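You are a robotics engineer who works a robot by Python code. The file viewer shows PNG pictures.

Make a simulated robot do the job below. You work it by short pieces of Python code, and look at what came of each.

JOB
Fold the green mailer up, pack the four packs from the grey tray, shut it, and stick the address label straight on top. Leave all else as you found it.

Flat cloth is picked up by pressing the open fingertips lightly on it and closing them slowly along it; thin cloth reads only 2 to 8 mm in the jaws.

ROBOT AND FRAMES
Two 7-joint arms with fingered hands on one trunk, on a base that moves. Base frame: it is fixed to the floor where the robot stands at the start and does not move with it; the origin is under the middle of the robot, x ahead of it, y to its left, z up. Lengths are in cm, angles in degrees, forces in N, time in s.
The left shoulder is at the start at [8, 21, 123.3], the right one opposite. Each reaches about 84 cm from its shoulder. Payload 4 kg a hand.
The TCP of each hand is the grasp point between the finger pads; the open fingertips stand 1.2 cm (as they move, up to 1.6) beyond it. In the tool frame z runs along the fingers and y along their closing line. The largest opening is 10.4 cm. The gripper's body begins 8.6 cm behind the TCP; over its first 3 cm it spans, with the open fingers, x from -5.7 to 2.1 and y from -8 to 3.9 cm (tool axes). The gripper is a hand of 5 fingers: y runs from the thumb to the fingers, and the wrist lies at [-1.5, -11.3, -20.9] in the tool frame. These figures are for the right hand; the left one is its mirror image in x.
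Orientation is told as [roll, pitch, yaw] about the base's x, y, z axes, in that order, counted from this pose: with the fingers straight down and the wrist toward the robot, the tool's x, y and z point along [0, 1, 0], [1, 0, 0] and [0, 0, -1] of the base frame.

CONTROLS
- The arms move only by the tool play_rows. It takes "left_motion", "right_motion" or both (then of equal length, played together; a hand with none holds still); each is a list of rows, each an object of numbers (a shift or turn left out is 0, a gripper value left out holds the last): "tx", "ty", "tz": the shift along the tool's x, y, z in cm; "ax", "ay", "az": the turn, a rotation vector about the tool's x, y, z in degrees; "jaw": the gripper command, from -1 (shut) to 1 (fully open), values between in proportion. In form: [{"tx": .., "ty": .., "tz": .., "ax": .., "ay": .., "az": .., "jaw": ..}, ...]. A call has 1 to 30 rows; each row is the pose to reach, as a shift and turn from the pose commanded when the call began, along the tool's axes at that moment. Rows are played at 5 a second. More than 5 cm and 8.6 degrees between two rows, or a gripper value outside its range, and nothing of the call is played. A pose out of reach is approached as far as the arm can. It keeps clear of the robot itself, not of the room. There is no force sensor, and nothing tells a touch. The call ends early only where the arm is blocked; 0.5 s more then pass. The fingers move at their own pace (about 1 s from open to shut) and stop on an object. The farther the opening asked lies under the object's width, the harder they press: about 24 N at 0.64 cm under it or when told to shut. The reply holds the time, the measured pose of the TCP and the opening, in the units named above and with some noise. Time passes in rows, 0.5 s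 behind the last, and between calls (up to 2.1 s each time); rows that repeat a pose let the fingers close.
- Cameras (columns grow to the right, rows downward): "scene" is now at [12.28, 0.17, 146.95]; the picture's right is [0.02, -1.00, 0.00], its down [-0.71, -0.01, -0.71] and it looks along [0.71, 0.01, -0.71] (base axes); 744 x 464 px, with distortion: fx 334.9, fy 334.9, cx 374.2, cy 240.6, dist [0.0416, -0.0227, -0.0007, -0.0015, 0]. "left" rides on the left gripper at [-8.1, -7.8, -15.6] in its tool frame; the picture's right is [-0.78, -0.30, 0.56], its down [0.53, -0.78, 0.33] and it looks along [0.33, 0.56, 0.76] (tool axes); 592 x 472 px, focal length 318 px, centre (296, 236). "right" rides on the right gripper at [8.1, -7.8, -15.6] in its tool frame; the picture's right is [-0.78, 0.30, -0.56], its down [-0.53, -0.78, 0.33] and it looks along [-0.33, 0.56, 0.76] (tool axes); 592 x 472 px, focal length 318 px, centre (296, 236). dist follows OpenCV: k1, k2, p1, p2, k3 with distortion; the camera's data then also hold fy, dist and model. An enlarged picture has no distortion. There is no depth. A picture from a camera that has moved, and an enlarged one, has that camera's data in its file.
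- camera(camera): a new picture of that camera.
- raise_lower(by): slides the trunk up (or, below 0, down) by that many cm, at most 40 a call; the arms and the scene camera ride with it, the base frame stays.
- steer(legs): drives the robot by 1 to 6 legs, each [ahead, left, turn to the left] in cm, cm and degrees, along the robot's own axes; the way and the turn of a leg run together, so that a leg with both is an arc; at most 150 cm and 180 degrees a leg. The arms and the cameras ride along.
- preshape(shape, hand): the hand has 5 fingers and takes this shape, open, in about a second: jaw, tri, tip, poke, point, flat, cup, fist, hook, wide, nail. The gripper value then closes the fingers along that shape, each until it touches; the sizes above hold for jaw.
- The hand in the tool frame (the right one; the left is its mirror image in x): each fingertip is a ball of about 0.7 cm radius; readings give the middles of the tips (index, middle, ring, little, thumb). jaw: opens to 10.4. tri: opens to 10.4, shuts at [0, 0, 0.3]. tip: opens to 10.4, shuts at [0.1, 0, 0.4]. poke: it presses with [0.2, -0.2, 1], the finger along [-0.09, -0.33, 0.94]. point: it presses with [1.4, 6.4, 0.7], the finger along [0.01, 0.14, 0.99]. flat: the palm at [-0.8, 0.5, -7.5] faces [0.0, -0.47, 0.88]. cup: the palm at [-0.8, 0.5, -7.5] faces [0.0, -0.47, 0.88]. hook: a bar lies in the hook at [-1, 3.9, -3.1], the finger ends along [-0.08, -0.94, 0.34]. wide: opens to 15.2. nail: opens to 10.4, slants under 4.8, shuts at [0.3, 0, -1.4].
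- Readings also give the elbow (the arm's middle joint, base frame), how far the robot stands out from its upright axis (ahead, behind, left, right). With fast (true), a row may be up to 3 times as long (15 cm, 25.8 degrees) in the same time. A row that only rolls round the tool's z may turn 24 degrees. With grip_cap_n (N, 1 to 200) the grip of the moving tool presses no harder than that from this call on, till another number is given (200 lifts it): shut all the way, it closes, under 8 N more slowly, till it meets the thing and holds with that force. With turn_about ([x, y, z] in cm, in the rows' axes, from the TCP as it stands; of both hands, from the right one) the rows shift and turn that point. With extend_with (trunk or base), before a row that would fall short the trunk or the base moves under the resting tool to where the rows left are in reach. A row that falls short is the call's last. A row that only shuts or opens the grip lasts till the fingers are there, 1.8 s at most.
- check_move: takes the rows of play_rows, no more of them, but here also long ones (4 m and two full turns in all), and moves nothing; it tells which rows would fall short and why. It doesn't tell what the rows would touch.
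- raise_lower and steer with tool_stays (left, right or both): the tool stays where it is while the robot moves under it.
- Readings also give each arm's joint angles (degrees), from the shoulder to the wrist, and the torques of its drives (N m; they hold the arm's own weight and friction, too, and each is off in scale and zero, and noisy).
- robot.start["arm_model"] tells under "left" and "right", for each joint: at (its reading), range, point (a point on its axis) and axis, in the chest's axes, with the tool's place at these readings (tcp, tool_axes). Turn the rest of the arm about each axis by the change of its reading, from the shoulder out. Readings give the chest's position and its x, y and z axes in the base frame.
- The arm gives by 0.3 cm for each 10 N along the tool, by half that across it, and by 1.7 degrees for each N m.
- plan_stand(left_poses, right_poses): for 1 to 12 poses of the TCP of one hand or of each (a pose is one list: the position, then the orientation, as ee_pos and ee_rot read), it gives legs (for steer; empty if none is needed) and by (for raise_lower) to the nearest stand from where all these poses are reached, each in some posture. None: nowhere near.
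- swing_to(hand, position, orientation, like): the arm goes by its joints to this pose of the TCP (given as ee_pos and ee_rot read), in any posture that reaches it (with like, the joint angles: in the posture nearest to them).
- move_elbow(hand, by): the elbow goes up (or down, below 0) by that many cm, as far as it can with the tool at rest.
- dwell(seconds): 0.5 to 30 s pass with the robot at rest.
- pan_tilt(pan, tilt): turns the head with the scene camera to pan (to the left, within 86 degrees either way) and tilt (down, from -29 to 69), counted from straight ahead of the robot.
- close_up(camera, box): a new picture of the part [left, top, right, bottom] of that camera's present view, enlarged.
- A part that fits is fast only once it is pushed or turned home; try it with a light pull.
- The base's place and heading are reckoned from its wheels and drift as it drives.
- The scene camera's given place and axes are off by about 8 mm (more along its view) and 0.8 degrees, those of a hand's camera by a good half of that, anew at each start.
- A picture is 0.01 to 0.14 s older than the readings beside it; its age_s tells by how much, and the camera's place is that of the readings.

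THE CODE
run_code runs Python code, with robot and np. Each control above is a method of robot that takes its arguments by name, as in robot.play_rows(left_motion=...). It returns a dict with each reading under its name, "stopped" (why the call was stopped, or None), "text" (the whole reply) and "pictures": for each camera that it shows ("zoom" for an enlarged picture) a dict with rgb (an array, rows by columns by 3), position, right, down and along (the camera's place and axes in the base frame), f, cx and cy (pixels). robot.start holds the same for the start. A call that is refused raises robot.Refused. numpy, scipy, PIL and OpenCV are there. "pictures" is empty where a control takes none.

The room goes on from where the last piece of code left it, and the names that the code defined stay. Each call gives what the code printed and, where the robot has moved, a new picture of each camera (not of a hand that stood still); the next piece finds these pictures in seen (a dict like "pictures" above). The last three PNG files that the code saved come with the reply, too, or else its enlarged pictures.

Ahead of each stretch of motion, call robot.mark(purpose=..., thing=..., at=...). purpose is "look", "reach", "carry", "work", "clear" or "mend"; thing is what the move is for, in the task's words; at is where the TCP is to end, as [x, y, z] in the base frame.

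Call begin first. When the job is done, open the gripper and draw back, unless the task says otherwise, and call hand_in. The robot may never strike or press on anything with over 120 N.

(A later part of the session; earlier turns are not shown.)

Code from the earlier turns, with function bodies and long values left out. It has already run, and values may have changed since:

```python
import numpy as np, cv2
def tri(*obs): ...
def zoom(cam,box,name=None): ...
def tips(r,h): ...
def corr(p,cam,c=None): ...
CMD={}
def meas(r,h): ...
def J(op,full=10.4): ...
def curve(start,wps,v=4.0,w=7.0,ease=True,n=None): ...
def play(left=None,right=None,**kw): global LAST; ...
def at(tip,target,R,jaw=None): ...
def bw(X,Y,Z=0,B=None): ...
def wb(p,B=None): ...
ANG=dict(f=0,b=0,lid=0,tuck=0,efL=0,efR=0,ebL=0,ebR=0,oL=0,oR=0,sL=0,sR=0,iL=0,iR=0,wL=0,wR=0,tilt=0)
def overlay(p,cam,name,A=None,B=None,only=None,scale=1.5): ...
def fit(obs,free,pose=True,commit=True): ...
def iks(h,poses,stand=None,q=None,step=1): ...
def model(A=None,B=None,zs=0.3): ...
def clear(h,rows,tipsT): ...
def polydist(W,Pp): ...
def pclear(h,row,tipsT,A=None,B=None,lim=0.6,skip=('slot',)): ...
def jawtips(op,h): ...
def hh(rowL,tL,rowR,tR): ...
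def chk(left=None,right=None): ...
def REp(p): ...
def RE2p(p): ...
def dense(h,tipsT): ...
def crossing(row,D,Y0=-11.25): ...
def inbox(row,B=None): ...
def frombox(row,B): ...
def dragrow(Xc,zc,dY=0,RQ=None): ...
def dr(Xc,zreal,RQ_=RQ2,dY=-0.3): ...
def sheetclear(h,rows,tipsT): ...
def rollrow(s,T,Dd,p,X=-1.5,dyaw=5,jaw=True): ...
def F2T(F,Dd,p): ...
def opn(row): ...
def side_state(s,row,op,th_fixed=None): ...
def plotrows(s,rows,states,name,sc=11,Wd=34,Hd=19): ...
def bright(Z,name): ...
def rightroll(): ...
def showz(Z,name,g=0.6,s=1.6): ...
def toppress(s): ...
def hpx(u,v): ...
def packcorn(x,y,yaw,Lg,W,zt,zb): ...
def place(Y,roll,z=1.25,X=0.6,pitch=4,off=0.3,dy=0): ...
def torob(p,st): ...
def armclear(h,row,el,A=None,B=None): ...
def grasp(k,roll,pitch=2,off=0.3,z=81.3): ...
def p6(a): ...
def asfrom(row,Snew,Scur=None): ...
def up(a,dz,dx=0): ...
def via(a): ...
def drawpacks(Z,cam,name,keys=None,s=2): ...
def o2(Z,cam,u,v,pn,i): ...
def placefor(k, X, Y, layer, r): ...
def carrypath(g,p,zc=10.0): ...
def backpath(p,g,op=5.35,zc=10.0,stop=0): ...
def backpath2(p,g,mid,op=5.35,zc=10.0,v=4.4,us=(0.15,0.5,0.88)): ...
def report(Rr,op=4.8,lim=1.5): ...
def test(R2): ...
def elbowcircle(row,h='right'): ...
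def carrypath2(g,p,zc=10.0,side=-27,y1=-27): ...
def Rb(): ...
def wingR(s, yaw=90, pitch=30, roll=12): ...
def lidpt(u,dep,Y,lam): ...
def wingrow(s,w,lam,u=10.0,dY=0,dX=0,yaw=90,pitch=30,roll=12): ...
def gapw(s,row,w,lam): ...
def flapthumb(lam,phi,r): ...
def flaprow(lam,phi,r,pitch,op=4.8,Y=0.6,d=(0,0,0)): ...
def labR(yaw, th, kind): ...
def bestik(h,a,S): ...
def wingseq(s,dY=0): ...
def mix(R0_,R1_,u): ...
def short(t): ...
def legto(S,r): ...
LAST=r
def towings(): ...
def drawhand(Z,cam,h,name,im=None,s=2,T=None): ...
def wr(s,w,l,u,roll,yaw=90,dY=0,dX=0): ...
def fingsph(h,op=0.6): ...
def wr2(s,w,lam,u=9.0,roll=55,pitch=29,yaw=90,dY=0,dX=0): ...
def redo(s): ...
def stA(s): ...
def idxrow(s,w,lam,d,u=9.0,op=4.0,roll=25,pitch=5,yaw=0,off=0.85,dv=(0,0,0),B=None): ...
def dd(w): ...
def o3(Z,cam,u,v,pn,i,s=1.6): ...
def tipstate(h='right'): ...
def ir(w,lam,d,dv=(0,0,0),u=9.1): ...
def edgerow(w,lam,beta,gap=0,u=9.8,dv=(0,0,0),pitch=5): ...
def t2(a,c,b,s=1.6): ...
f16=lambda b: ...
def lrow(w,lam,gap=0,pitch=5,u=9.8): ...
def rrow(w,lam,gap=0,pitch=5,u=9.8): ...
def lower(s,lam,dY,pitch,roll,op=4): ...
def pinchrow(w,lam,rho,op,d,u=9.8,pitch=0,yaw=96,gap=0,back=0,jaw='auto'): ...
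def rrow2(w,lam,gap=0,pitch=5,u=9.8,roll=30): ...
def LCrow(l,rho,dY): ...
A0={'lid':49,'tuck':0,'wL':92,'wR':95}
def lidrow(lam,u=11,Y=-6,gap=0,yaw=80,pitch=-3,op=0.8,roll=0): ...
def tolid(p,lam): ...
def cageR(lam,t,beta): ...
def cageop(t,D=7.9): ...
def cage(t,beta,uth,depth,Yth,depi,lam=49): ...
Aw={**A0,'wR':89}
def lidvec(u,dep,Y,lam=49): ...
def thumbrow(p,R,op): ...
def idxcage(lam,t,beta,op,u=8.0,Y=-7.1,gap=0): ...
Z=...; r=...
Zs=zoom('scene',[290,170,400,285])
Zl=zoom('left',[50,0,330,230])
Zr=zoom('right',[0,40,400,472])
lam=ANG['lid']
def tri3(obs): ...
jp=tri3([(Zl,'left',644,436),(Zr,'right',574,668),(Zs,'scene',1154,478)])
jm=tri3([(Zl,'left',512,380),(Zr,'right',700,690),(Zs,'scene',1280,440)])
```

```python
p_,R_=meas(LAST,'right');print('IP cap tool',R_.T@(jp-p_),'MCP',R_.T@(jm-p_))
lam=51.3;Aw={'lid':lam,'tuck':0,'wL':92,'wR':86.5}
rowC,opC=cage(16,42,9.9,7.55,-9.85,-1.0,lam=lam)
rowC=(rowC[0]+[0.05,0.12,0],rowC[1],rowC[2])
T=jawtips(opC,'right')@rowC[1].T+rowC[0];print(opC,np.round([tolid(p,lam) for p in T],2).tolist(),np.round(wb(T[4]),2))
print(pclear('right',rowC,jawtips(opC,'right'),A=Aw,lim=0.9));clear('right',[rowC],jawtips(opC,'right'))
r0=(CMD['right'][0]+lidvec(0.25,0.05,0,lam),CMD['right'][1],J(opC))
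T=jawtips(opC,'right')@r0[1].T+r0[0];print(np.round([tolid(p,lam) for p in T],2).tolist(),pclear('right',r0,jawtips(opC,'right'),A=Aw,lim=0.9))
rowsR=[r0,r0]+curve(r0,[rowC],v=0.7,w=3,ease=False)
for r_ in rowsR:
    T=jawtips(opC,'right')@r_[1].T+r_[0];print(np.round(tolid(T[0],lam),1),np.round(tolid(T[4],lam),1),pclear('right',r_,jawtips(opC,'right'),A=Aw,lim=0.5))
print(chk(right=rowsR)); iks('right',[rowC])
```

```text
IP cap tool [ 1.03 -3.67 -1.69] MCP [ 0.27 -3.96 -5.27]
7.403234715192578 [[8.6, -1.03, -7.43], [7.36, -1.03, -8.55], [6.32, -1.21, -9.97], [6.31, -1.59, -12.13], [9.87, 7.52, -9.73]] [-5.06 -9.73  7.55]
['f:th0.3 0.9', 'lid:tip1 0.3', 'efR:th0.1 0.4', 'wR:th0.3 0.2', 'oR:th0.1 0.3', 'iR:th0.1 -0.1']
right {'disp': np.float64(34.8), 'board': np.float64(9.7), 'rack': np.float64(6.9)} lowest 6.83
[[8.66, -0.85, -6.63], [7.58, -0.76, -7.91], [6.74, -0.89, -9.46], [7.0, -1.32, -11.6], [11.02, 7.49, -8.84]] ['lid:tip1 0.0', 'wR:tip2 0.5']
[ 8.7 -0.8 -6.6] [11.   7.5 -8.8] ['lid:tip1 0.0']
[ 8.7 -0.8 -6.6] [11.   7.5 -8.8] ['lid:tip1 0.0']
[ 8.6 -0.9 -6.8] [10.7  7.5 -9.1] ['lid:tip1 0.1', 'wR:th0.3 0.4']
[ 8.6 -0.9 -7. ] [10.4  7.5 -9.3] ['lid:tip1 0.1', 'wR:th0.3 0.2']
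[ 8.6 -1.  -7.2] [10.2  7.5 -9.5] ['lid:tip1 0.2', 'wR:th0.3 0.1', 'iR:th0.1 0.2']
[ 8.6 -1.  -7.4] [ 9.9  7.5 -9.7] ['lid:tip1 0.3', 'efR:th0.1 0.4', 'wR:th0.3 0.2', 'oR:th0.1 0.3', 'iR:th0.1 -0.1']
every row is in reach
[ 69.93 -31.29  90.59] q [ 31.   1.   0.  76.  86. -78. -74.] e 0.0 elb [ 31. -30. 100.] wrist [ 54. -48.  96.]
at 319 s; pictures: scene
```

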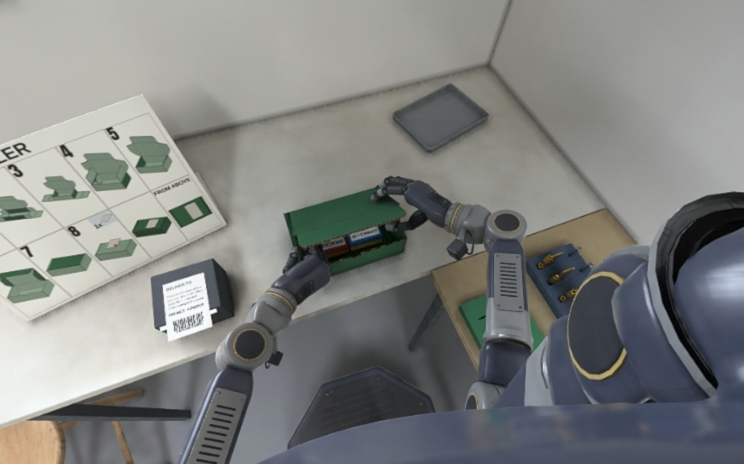

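```python
opC=7.75
Rc_=cageR(lam,16,42)
rowC=thumbrow(bw(*lidpt(10.0,7.45,-9.95,lam))+[0.05,0.12,0],Rc_,opC)
r0=(CMD['right'][0]+lidvec(0.15,-0.1,0,lam),CMD['right'][1],J(opC))
rowsR=[r0,r0]+curve(r0,[rowC],v=0.6,w=3,ease=False)
for r_ in rowsR:
    T=jawtips(opC,'right')@r_[1].T+r_[0];print(np.round(tolid(T[0],lam),1),np.round(tolid(T[4],lam),1),pclear('right',r_,jawtips(opC,'right'),A=Aw,lim=0.5))
robot.mark(purpose='mend',thing='lid of the green mailer',at=[float(v) for v in rowC[0]])
r=play(right=rowsR)
print(np.round([tolid(p,lam) for p in tips(r,'right')],2),r['right_fingertips'])
Zs=zoom('scene',[290,170,400,285]); showz(Zs,'z1.png',s=2)
Zl=zoom('left',[130,30,330,190]); showz(Zl,'z2.png',s=2)
```

```text
[ 8.5 -1.2 -6.6] [11.   7.5 -8.9] ['lid:tip1 0.3']
[ 8.5 -1.2 -6.6] [11.   7.5 -8.9] ['lid:tip1 0.3']
[ 8.5 -1.2 -6.8] [10.7  7.5 -9.1] ['lid:tip1 0.4', 'wR:th0.3 0.3']
[ 8.6 -1.3 -7. ] [10.5  7.5 -9.4] ['wR:th0.3 0.1']
[ 8.6 -1.4 -7.2] [10.2  7.4 -9.6] ['wR:th0.3 0.1', 'iR:th0.1 0.3']
[ 8.6 -1.5 -7.5] [10.   7.4 -9.8] ['wR:th0.1 0.1', 'oR:th0.1 0.4', 'iR:th0.1 0.0']
t 320.4 stopped None chest z 130.34
  right [ 69.94 -31.63  90.64] [37.1, -39.5, 10.8] err [-0.1  -0.27 -0.2 ] 0.4deg w 7.85 elbow [30.89, -29.59, 100.22] q [31.4, 1.3, 0.2, 76.3, 86.1, -78.4, -73.6]
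[[  8.58  -1.31  -7.72]
 [  7.29  -1.26  -8.9 ]
 [  6.25  -1.37 -10.35]
 [  6.11  -1.65 -12.33]
 [  9.96   7.6   -9.95]] [[0.63, 4.65, 0.41], [-1.12, 4.6, 0.41], [-2.87, 4.61, 0.02], [-4.3, 4.51, -1.38], [0.13, -4.63, 0.34]]
at 320 s; pictures: scene, right, z1.png, z2.png
```

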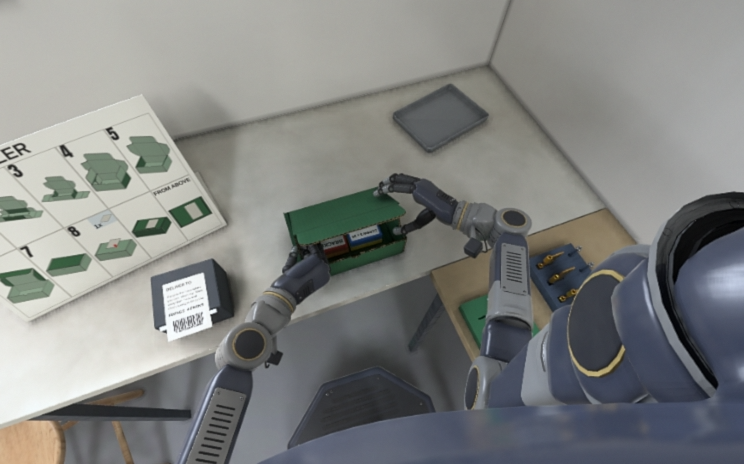

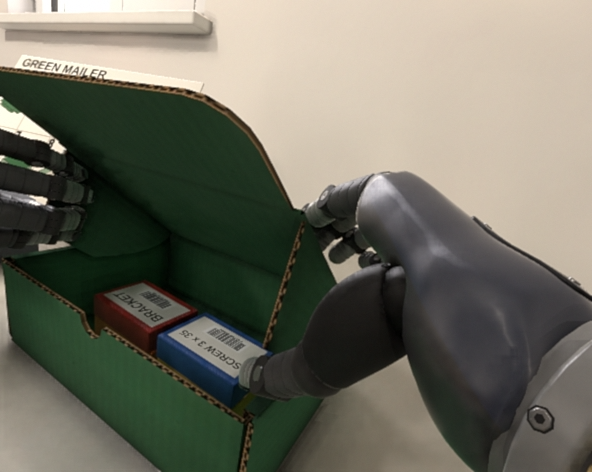

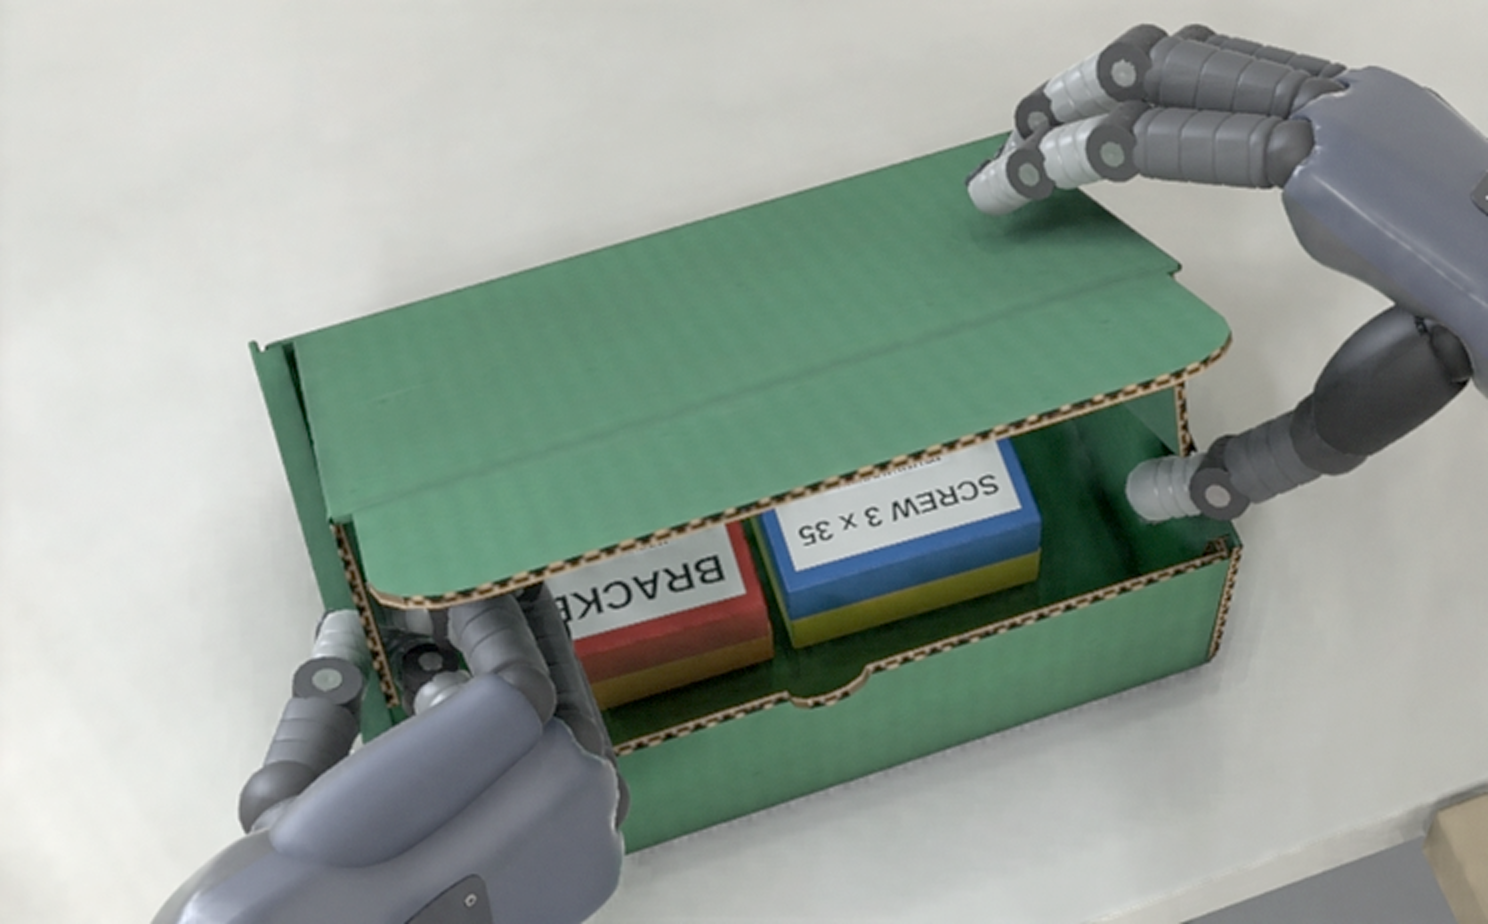

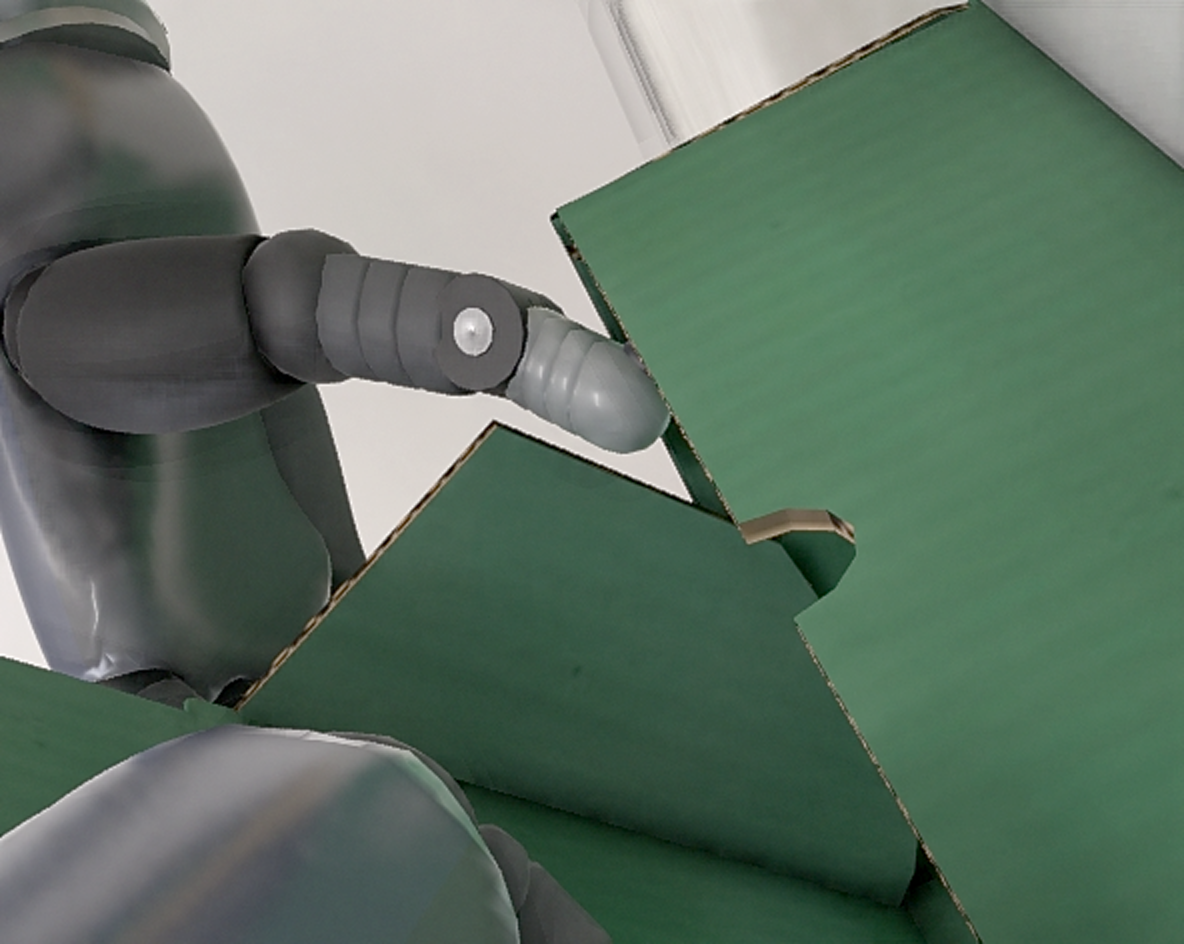

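```python
def flapL(lam,phi,r,roll,Y=-1.5,op=0.8,gap=0,yaw=96):
    l=np.radians(lam); g=np.radians(lam+phi)
    p=flapthumb(lam,phi,r)+[0,Y,0]+gap*np.array([np.cos(g),0,np.sin(g)])
    return at(jawtips(op,'left')[0],bw(*p)+[0,0.2,-0.2],wingR(1,yaw,0,roll),J(op))
pL,RL=CMD['left']
print(np.round([wb(t) for t in tips(LAST,'left')],1))
Yh=Rb()@np.array([0,1.,0]);Xh=Rb()@np.array([1.,0,0]);Zh=np.array([0,0,1.])
o1=(pL+0.6*Yh,RL,J(1.9))
o2_=(pL+0.6*Yh-4.0*Xh+1.0*Zh,RL,J(1.9))
o3_=(pL-0.5*Yh-8.0*Xh+3.2*Zh,RL,J(0.8))
a1=at(jawtips(0.8,'left')[0],bw(-12.0,4.5,19.5),wingR(1,96,0,62),J(0.8))
a2=at(jawtips(0.8,'left')[0],bw(-9.6,0.5,23.4),wingR(1,96,0,54),J(0.8))
a3=flapL(48,0,5.4,48,gap=0.8)
arc=[flapL(53,0,4.8,48),flapL(53,15,4.6,50),flapL(53,30,4.6,53),flapL(53,45,4.6,57)]
arc2=[flapL(53,60,4.6,61),flapL(53,75,4.6,66),flapL(53,90,4.6,71),flapL(53,102,4.5,75),flapL(53,114,4.4,78)]
rows1=[o1,o1]+curve(o1,[o2_,o3_,a1,a2,a3],v=3.0,w=6)
rows2=curve(rows1[-1],arc,v=0.9,w=4,ease=False)
rows3=curve(rows2[-1],arc2,v=0.9,w=4,ease=False)
tr=np.array(LAST['right_fingertips'])
for r_ in rows1:
    op=(r_[2]+1)/2*10.4;T=jawtips(op,'left')
    print(np.round(wb(r_[0]+r_[1]@T[0]),1),pclear('left',r_,T,A={'lid':48,'tuck':0,'wL':88,'wR':87},lim=0.9),pclear('left',r_,T,A={'lid':51,'tuck':0,'wL':88,'wR':87},lim=0.4),hh(r_,T,CMD['right'],tr)[0])
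for r_,ph in zip(arc+arc2,[0,15,30,45,60,75,90,102,114]):
    T=jawtips(0.8,'left');print(ph,np.round(wb(r_[0]+r_[1]@T[0]),1),pclear('left',r_,T,A={'lid':53,'tuck':ph,'wL':88,'wR':87},lim=0.9),hh(r_,T,CMD['right'],tr))
clear('left',rows1+rows2+rows3,jawtips(0.8,'left'))
print(len(rows1),len(rows2),len(rows3),chk(left=rows1+rows2+rows3))
iks('left',[o3_,a2,arc[-1],arc2[-1]])
```

```text
[[-3.6 10.2  9.2]
 [-3.  10.1 10.7]
 [-2.7  9.5 12.3]
 [-3.4  9.4 14.2]
 [-3.5 11.4  9.7]]
[-3.5  9.1  8.6] ['wL:tip0 0.8'] [] 13.9
[-3.5  9.1  8.6] ['wL:tip0 0.8'] [] 13.9
[-4.6  9.1  8.7] ['wL:tip0 0.8'] [] 14.4
[-6.6  9.1  9.3] [] [] 15.4
[-9.3  9.3 10.3] [] [] 16.6
[-11.4   8.6  11.7] [] [] 17.0
[-11.8   7.7  13.7] [] [] 17.1
[-12.    6.4  16.3] [] [] 16.4
[-12.    5.   18.8] [] [] 15.1
[-11.7   3.3  21. ] [] [] 14.1
[-10.5   1.5  23. ] [] [] 13.4
[-9.  -0.  23.3] [] [] 12.6
[-7.3 -0.9 22.3] ['tuck:f0.2 0.8'] [] 10.6
[-6.3 -1.3 21.5] ['tuck:f0.2 0.5'] [] 9.4
0 [-7.5 -1.3 19.3] ['tuck:f0.2 -0.3'] (np.float64(9.0), 'f1.2', 'f0.0')
15 [-8.1 -1.3 18.2] ['tuck:tip0 -0.0'] (np.float64(9.1), 'f2.2', 'f0.0')
30 [-8.6 -1.3 17.1] ['tuck:tip0 -0.1'] (np.float64(9.1), 'f2.2', 'f0.0')
45 [-8.8 -1.3 15.9] ['tuck:tip0 -0.1'] (np.float64(9.1), 'f2.2', 'f0.0')
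60 [-8.7 -1.3 14.7] ['tuck:tip0 -0.1'] (np.float64(9.0), 'f2.2', 'f0.0')
75 [-8.3 -1.3 13.6] ['tuck:tip0 -0.1'] (np.float64(8.6), 'f1.1', 'th0.5')
90 [-7.6 -1.3 12.6] ['tuck:tip0 -0.1'] (np.float64(7.8), 'f0.2', 'th0.1')
102 [-6.8 -1.3 12. ] ['tuck:tip0 -0.1'] (np.float64(7.2), 'f0.2', 'th0.0')
114 [-6.  -1.3 11.6] ['lid:tip2 0.8', 'tuck:tip0 -0.1'] (np.float64(6.7), 'f0.2', 'th0.0')
left {'disp': np.float64(8.2), 'board': np.float64(17.5), 'rack': np.float64(30.5)} lowest 5.51
14 7 7 every row is in reach
[ 61.58 -12.06  92.62] q [ -24.  -35.  -12.  111.   20.   -7. -111.] e 0.0 elb [ 22.  21. 107.] wrist [ 44.   1. 102.]
[ 63.01 -20.19 104.21] q [ 31.  -2. -83. 124. -12. -66. -62.] e 0.0 elb [ 36.  12. 100.] wrist [ 49.  -8. 119.]
[ 63.6  -22.04  96.73] q [ 17. -16. -62. 111. -15. -42. -72.] e 0.0 elb [ 29.  11. 102.] wrist [ 48. -10. 110.]
[ 66.15 -22.23  92.4 ] q [ 19. -24. -53.  93. -31.  -2. -76.] e 0.0 elb [ 25.  10. 103.] wrist [ 47. -10.  99.]
at 320 s; pictures: scene
```

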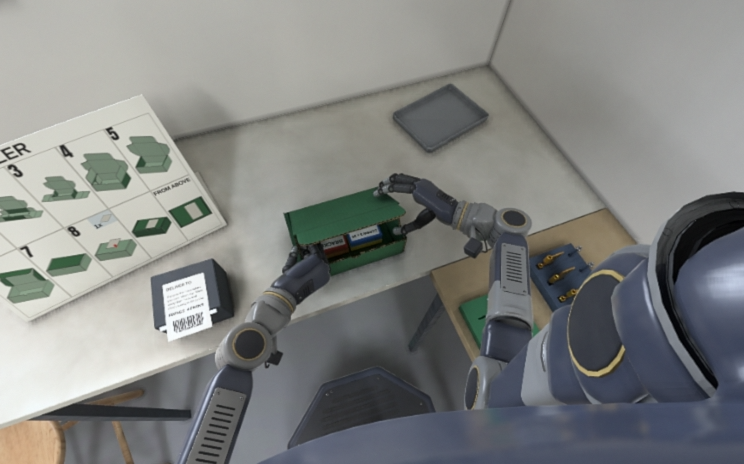

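```python
robot.mark(purpose='reach',thing='tuck flap of the green mailer',at=[float(v) for v in rows1[-1][0]])
r=play(left=rows1)
Zs=zoom('scene',[290,170,400,285]); showz(Zs,'z1.png',s=1.6)
Zr=zoom('right',[0,40,400,472]); overlay(Zr,'right','z2.png',A={'lid':48,'tuck':0,'wL':87,'wR':87},only=['wR','wL','lid','tuck','f'],scale=2)
```

```text
t 325.4 stopped None chest z 130.35
  left [ 66.31 -22.42 102.63] [48.1, 4.7, -98.1] err [ 0.03 -0.18  0.31] 0.4deg w 0.72 elbow [42.0, 10.96, 100.4] q [-10.2, 10.3, -39.9, 115.6, -1.5, -69.4, -55.9]
at 325 s; pictures: scene, left, z1.png, z2.png
```

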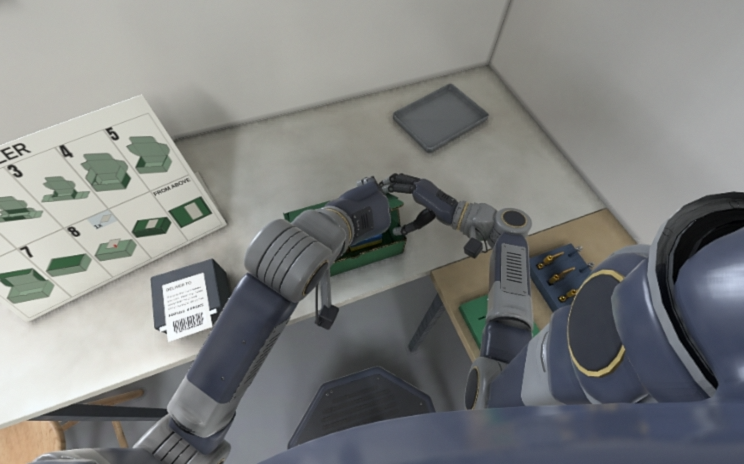

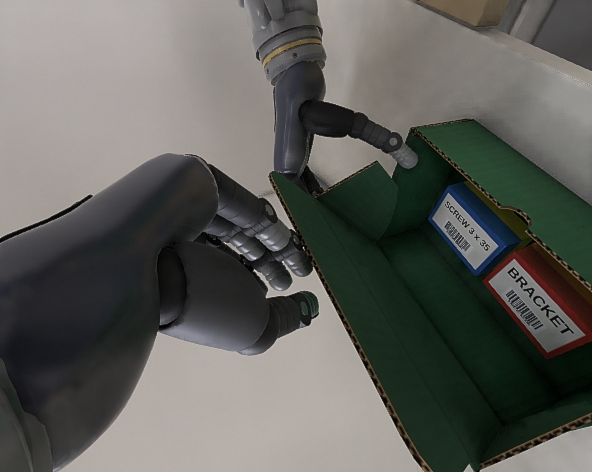

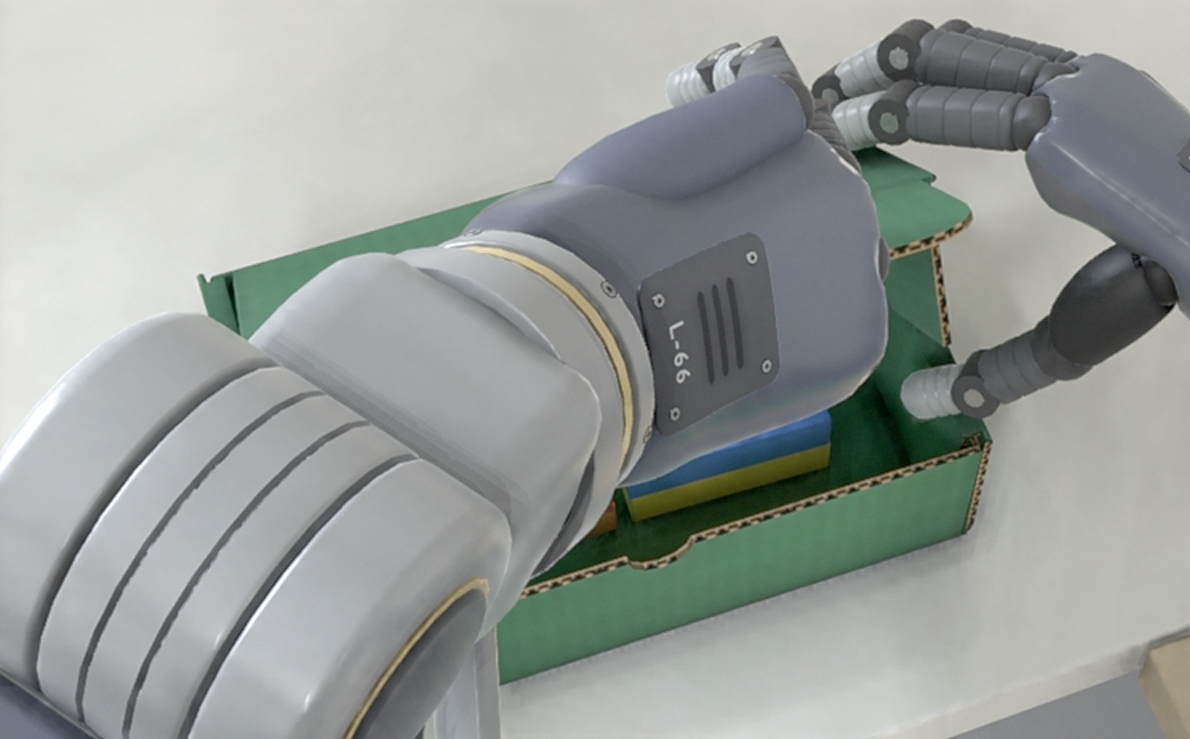

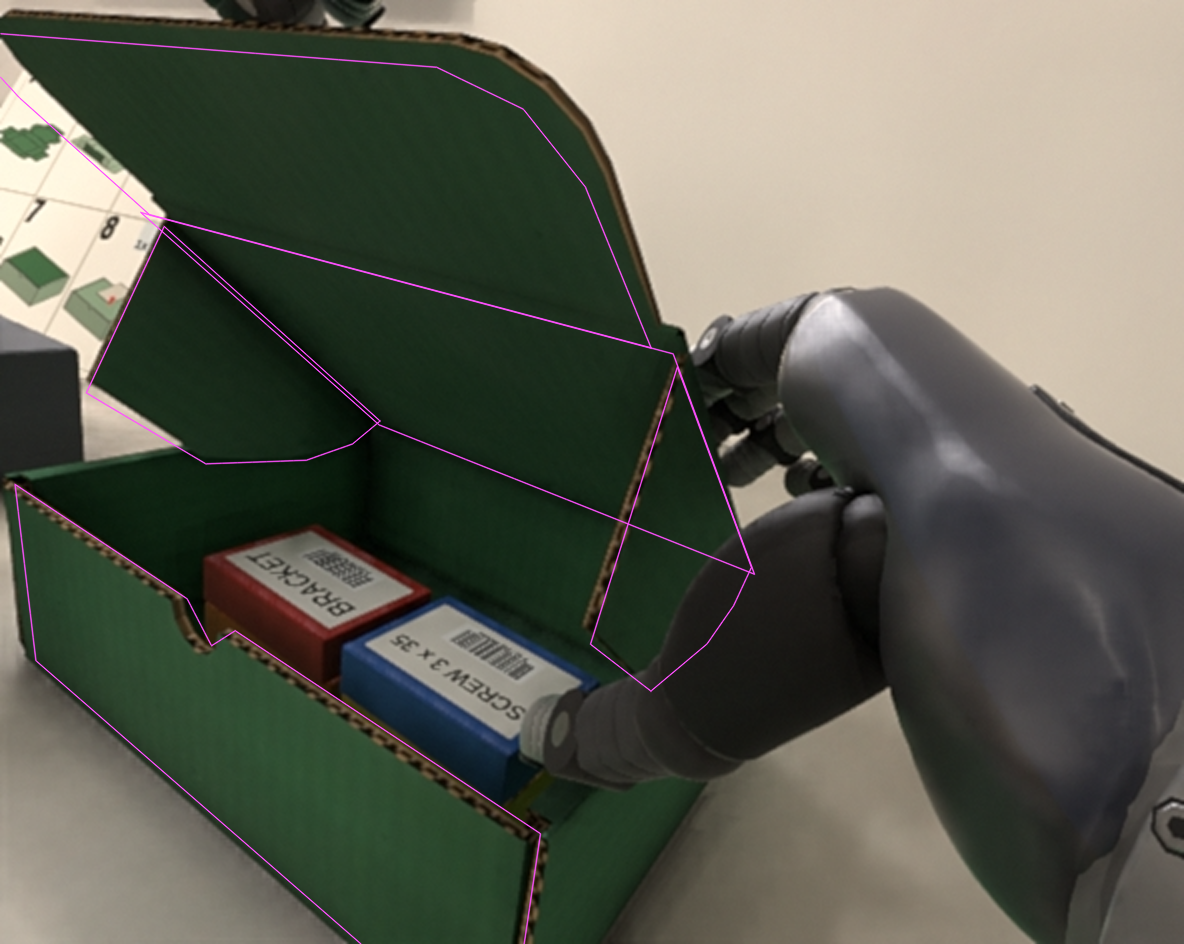

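```python
rows2=curve(CMD['left'],arc,v=0.9,w=4,ease=False)
t_=chk(left=rows2+rows3);print(t_)
robot.mark(purpose='work',thing='tuck flap of the green mailer',at=[float(v) for v in rows3[-1][0]])
r=play(left=rows2)
Zs=zoom('scene',[290,170,400,285]); showz(Zs,'z1.png',s=1.6)
Zr=zoom('right',[0,40,400,472]); overlay(Zr,'right','z2.png',A={'lid':53,'tuck':45,'wL':87,'wR':87},only=['wR','wL','lid','tuck','f'],scale=2)
```

```text
every row is in reach
t 327.3 stopped None chest z 130.3
  left [ 63.46 -22.3   97.17] [57.5, 4.6, -97.4] err [-0.14 -0.26  0.44] 0.8deg w 0.7 elbow [32.91, 14.11, 100.75] q [-11.2, -8.1, -41.0, 111.6, -19.5, -45.3, -57.8]
at 327 s; pictures: scene, left, z1.png, z2.png
```

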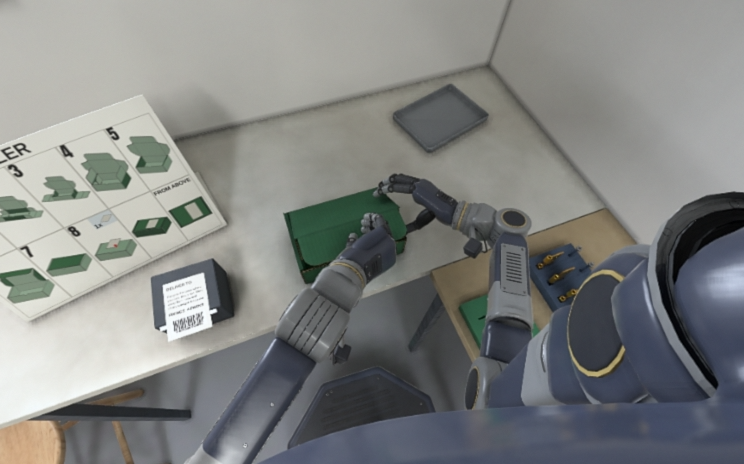

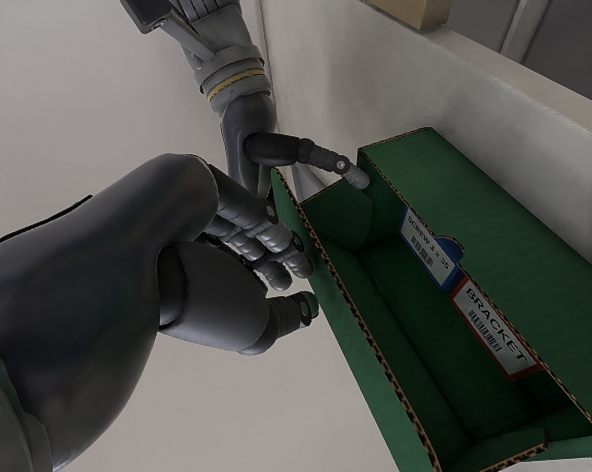

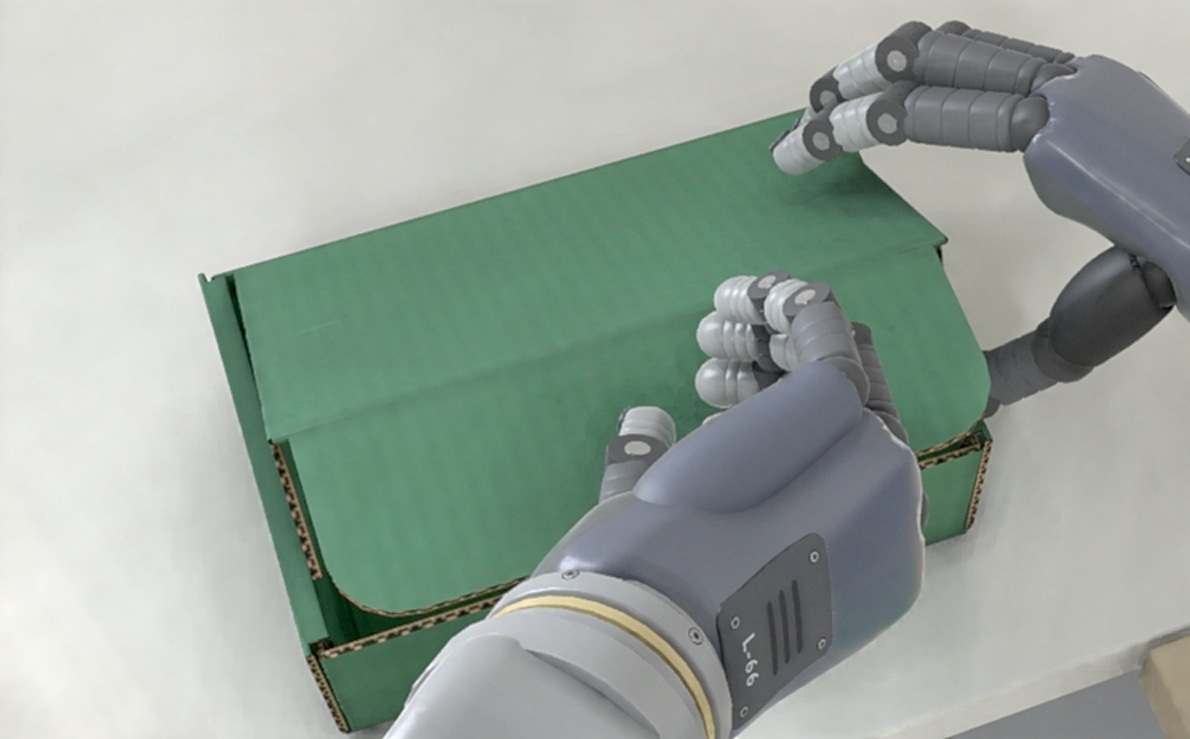

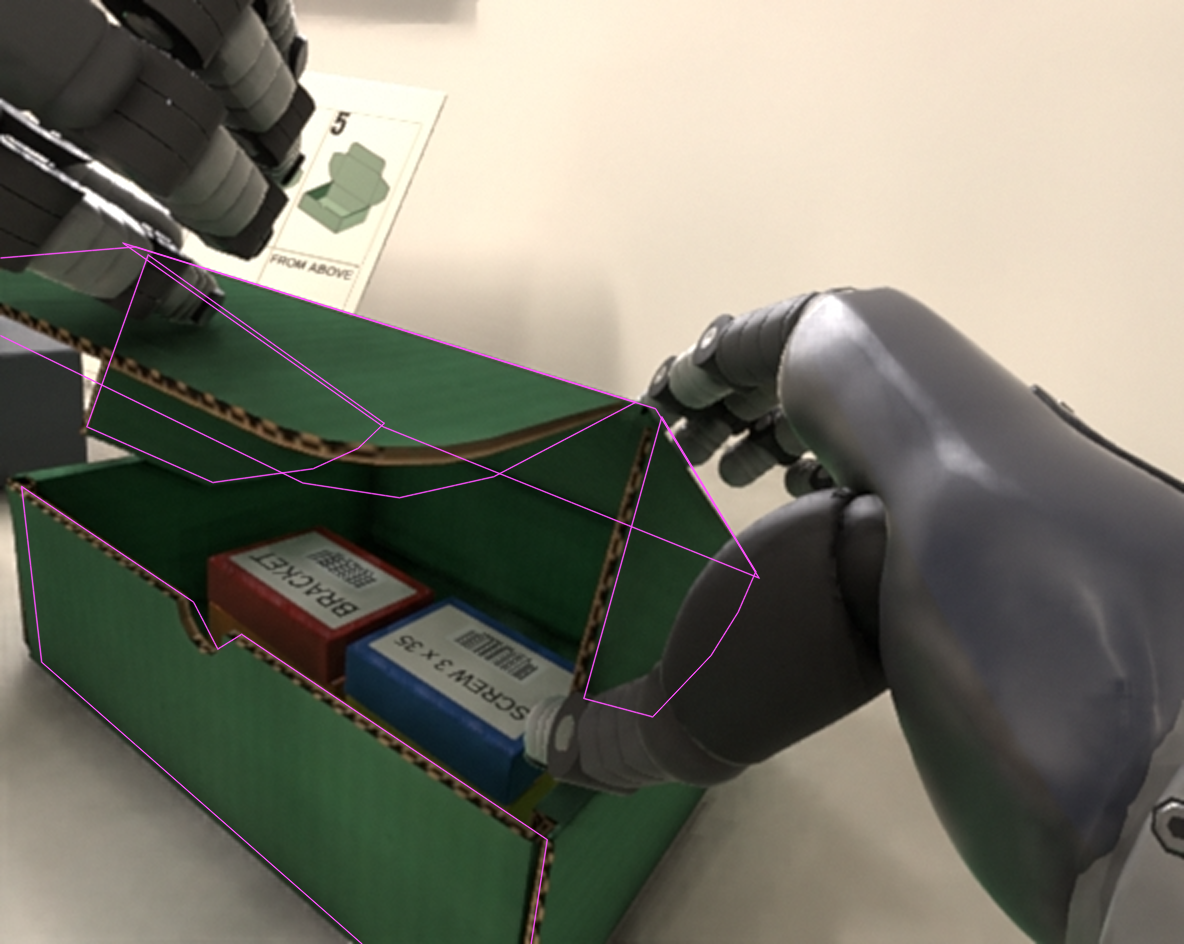

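```python
def flapL(lam,phi,r,roll,Y=-1.5,op=0.8,gap=0,yaw=96):
    l=np.radians(lam); g=np.radians(lam+phi)
    p=flapthumb(lam,phi,r)+[0,Y,0]+gap*np.array([np.cos(g),0,np.sin(g)])-0.15*np.array([np.cos(l),0,np.sin(l)])
    return at(jawtips(op,'left')[0],bw(*p)+[0.08,0.2,-0.35],wingR(1,yaw,0,roll),J(op))
arc2=[flapL(53,60,4.5,61),flapL(53,75,4.5,65),flapL(53,90,4.4,69),flapL(53,102,4.3,72),flapL(52,113,4.2,74)]
rows3=curve(CMD['left'],arc2,v=0.9,w=4,ease=False)
t_=chk(left=rows3);print(t_,len(rows3))
r=play(left=rows3)
Zs=zoom('scene',[290,170,400,285]); showz(Zs,'z1.png',s=1.6)
Zr=zoom('right',[0,40,400,472]); overlay(Zr,'right','z2.png',A={'lid':52,'tuck':113,'wL':87,'wR':87},only=['wR','wL','lid','tuck','f'],scale=2)
```

```text
every row is in reach 7
t 329.3 stopped None chest z 130.31
  left [ 66.24 -22.51  92.76] [73.9, 5.6, -95.9] err [-0.02 -0.28  0.15] 0.2deg w 0.71 elbow [28.73, 13.7, 101.94] q [0.5, -15.7, -44.8, 96.3, -48.9, -14.5, -45.1]
at 329 s; pictures: scene, left, z1.png, z2.png
```

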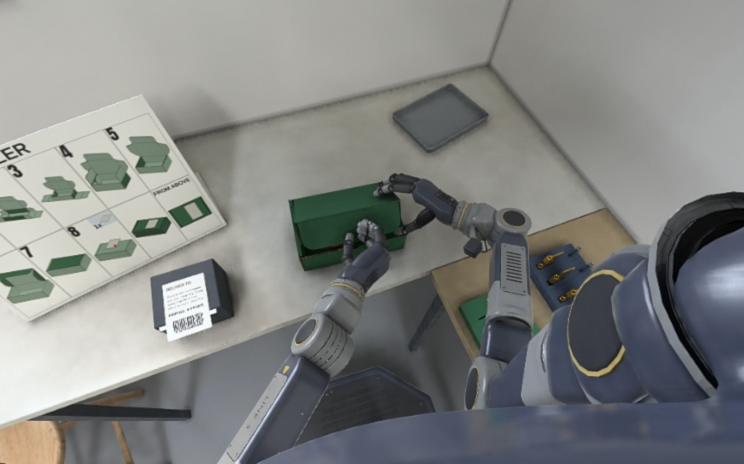

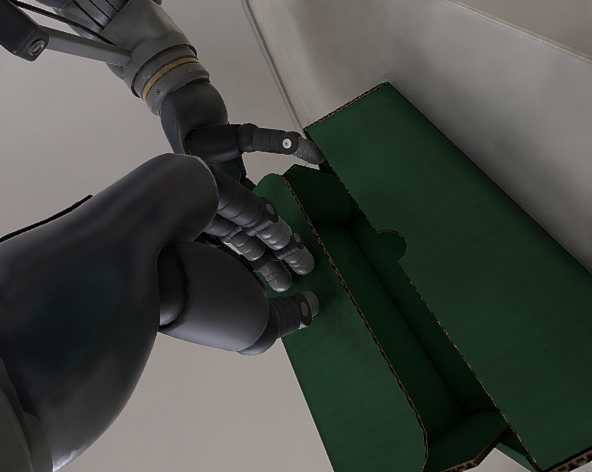

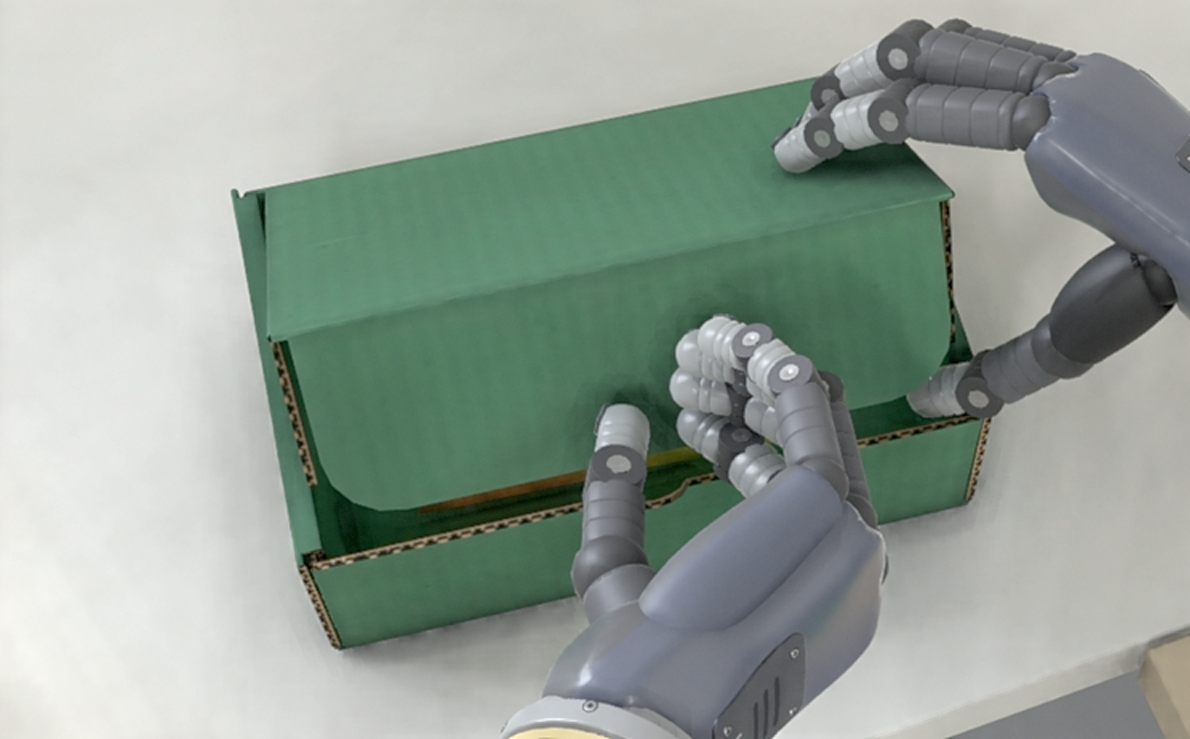

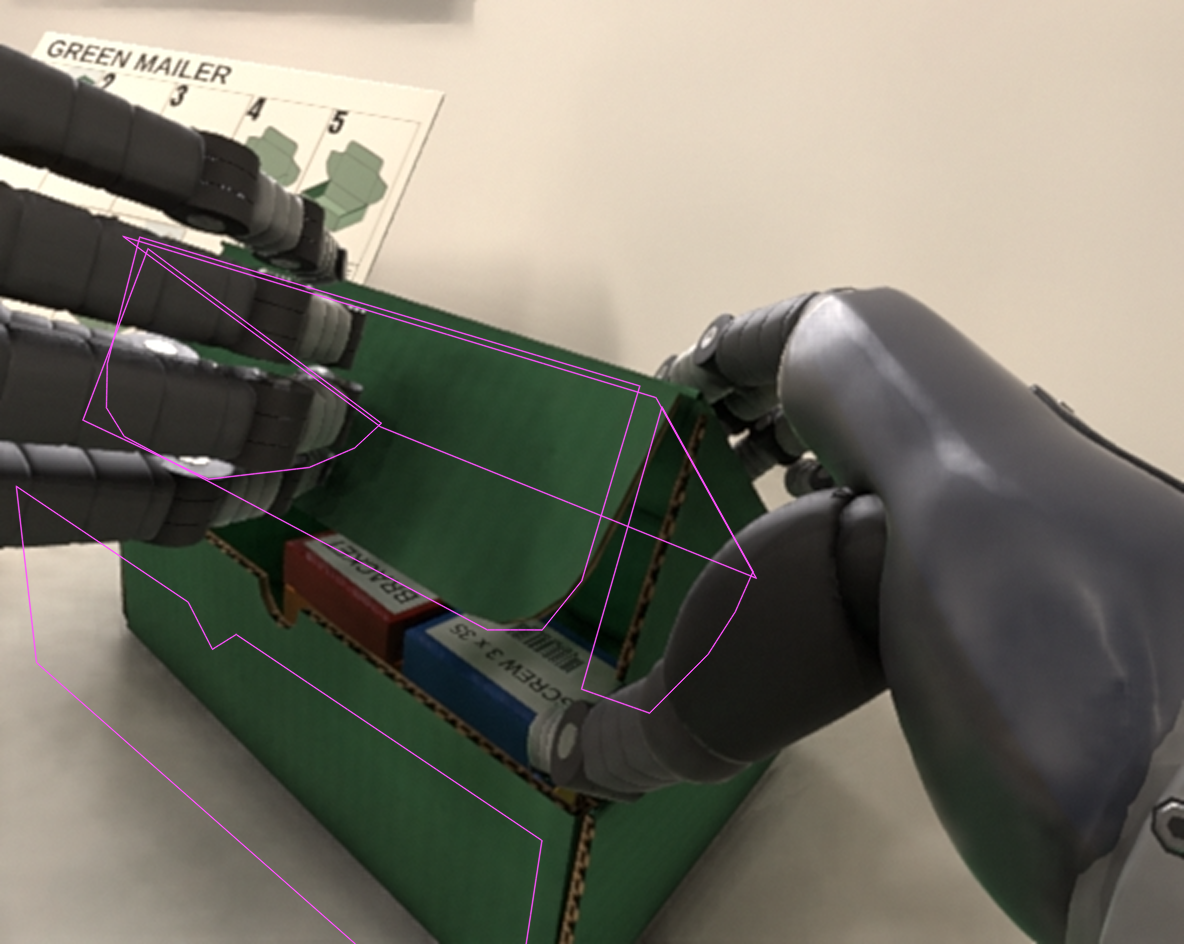

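```python
k=2/1.6
def o16(Z,cam,u,v,pn,i): return o2(Z,cam,u*k,v*k,pn,i)
ANG.update({'lid':53,'tuck':90,'wL':87,'wR':87})
fit([o16(Zs,'scene',990,418,'oR',1),o16(Zs,'scene',969,503,'oR',0),o16(Zs,'scene',233,191,'oL',2),o16(Zs,'scene',300,568,'oL',1),o16(Zs,'scene',338,648,'oL',0),
     o16(Zs,'scene',954,196,'lid',2),o16(Zs,'scene',268,338,'lid',1),o16(Zs,'scene',392,510,'tuck',3),o16(Zs,'scene',312,484,'wL',4),
     o2(Zr,'right',262,573,'f',2),o2(Zr,'right',298,603,'f',4),o2(Zr,'right',680,397,'tuck',7),o2(Zr,'right',488,622,'tuck',4),o2(Zr,'right',127,626,'f',0)],['lid','tuck'])
lam=ANG['lid']
print('R',np.round([tolid(p,lam) for p in tips(LAST,'right')],2).tolist(),np.round(wb(tips(LAST,'right')[4]),2))
print('L',np.round([wb(p) for p in tips(LAST,'left')],2).tolist())
print(pclear('left',meas(LAST,'left'),np.array(LAST['left_fingertips']),lim=0.8),pclear('right',meas(LAST,'right'),np.array(LAST['right_fingertips']),lim=0.8))
overlay(Zs,'scene','z1.png',only=['wR','wL','lid','tuck','f','oL','oR'],scale=2)
overlay(Zr,'right','z2.png',only=['wR','wL','lid','tuck','f'],scale=2)
Zl=zoom('left',[230,90,400,230]); showz(Zl,'z3.png',g=0.5,s=1.8)
```

```text
BOX [ 74.31 -23.52  -9.74] {'lid': np.float64(52.2), 'tuck': np.float64(96.0)} res cm [0.15 0.38 0.29 0.15 0.3  0.22 0.24 0.3  0.17 0.25 0.38 0.16 0.2  0.49]
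R [[9.58, -0.64, -6.88], [8.23, -0.63, -7.84], [7.11, -0.89, -9.21], [6.83, -1.26, -11.19], [10.76, 8.21, -9.88]] [-6.19 -9.88  7.35]
L [[-7.74, -1.63, 11.82], [-7.31, -1.46, 13.6], [-7.31, -1.66, 15.26], [-8.04, -2.23, 17.15], [-7.95, 0.89, 12.85]]
['tuck:tip0 0.0'] ['f:th0.1 0.0', 'lid:tip1 -0.1', 'efR:th0.1 0.2', 'wR:tip3 0.7', 'oR:th0.1 0.1', 'iR:th0.1 -0.3']
at 329 s; pictures: z1.png, z2.png, z3.png
```

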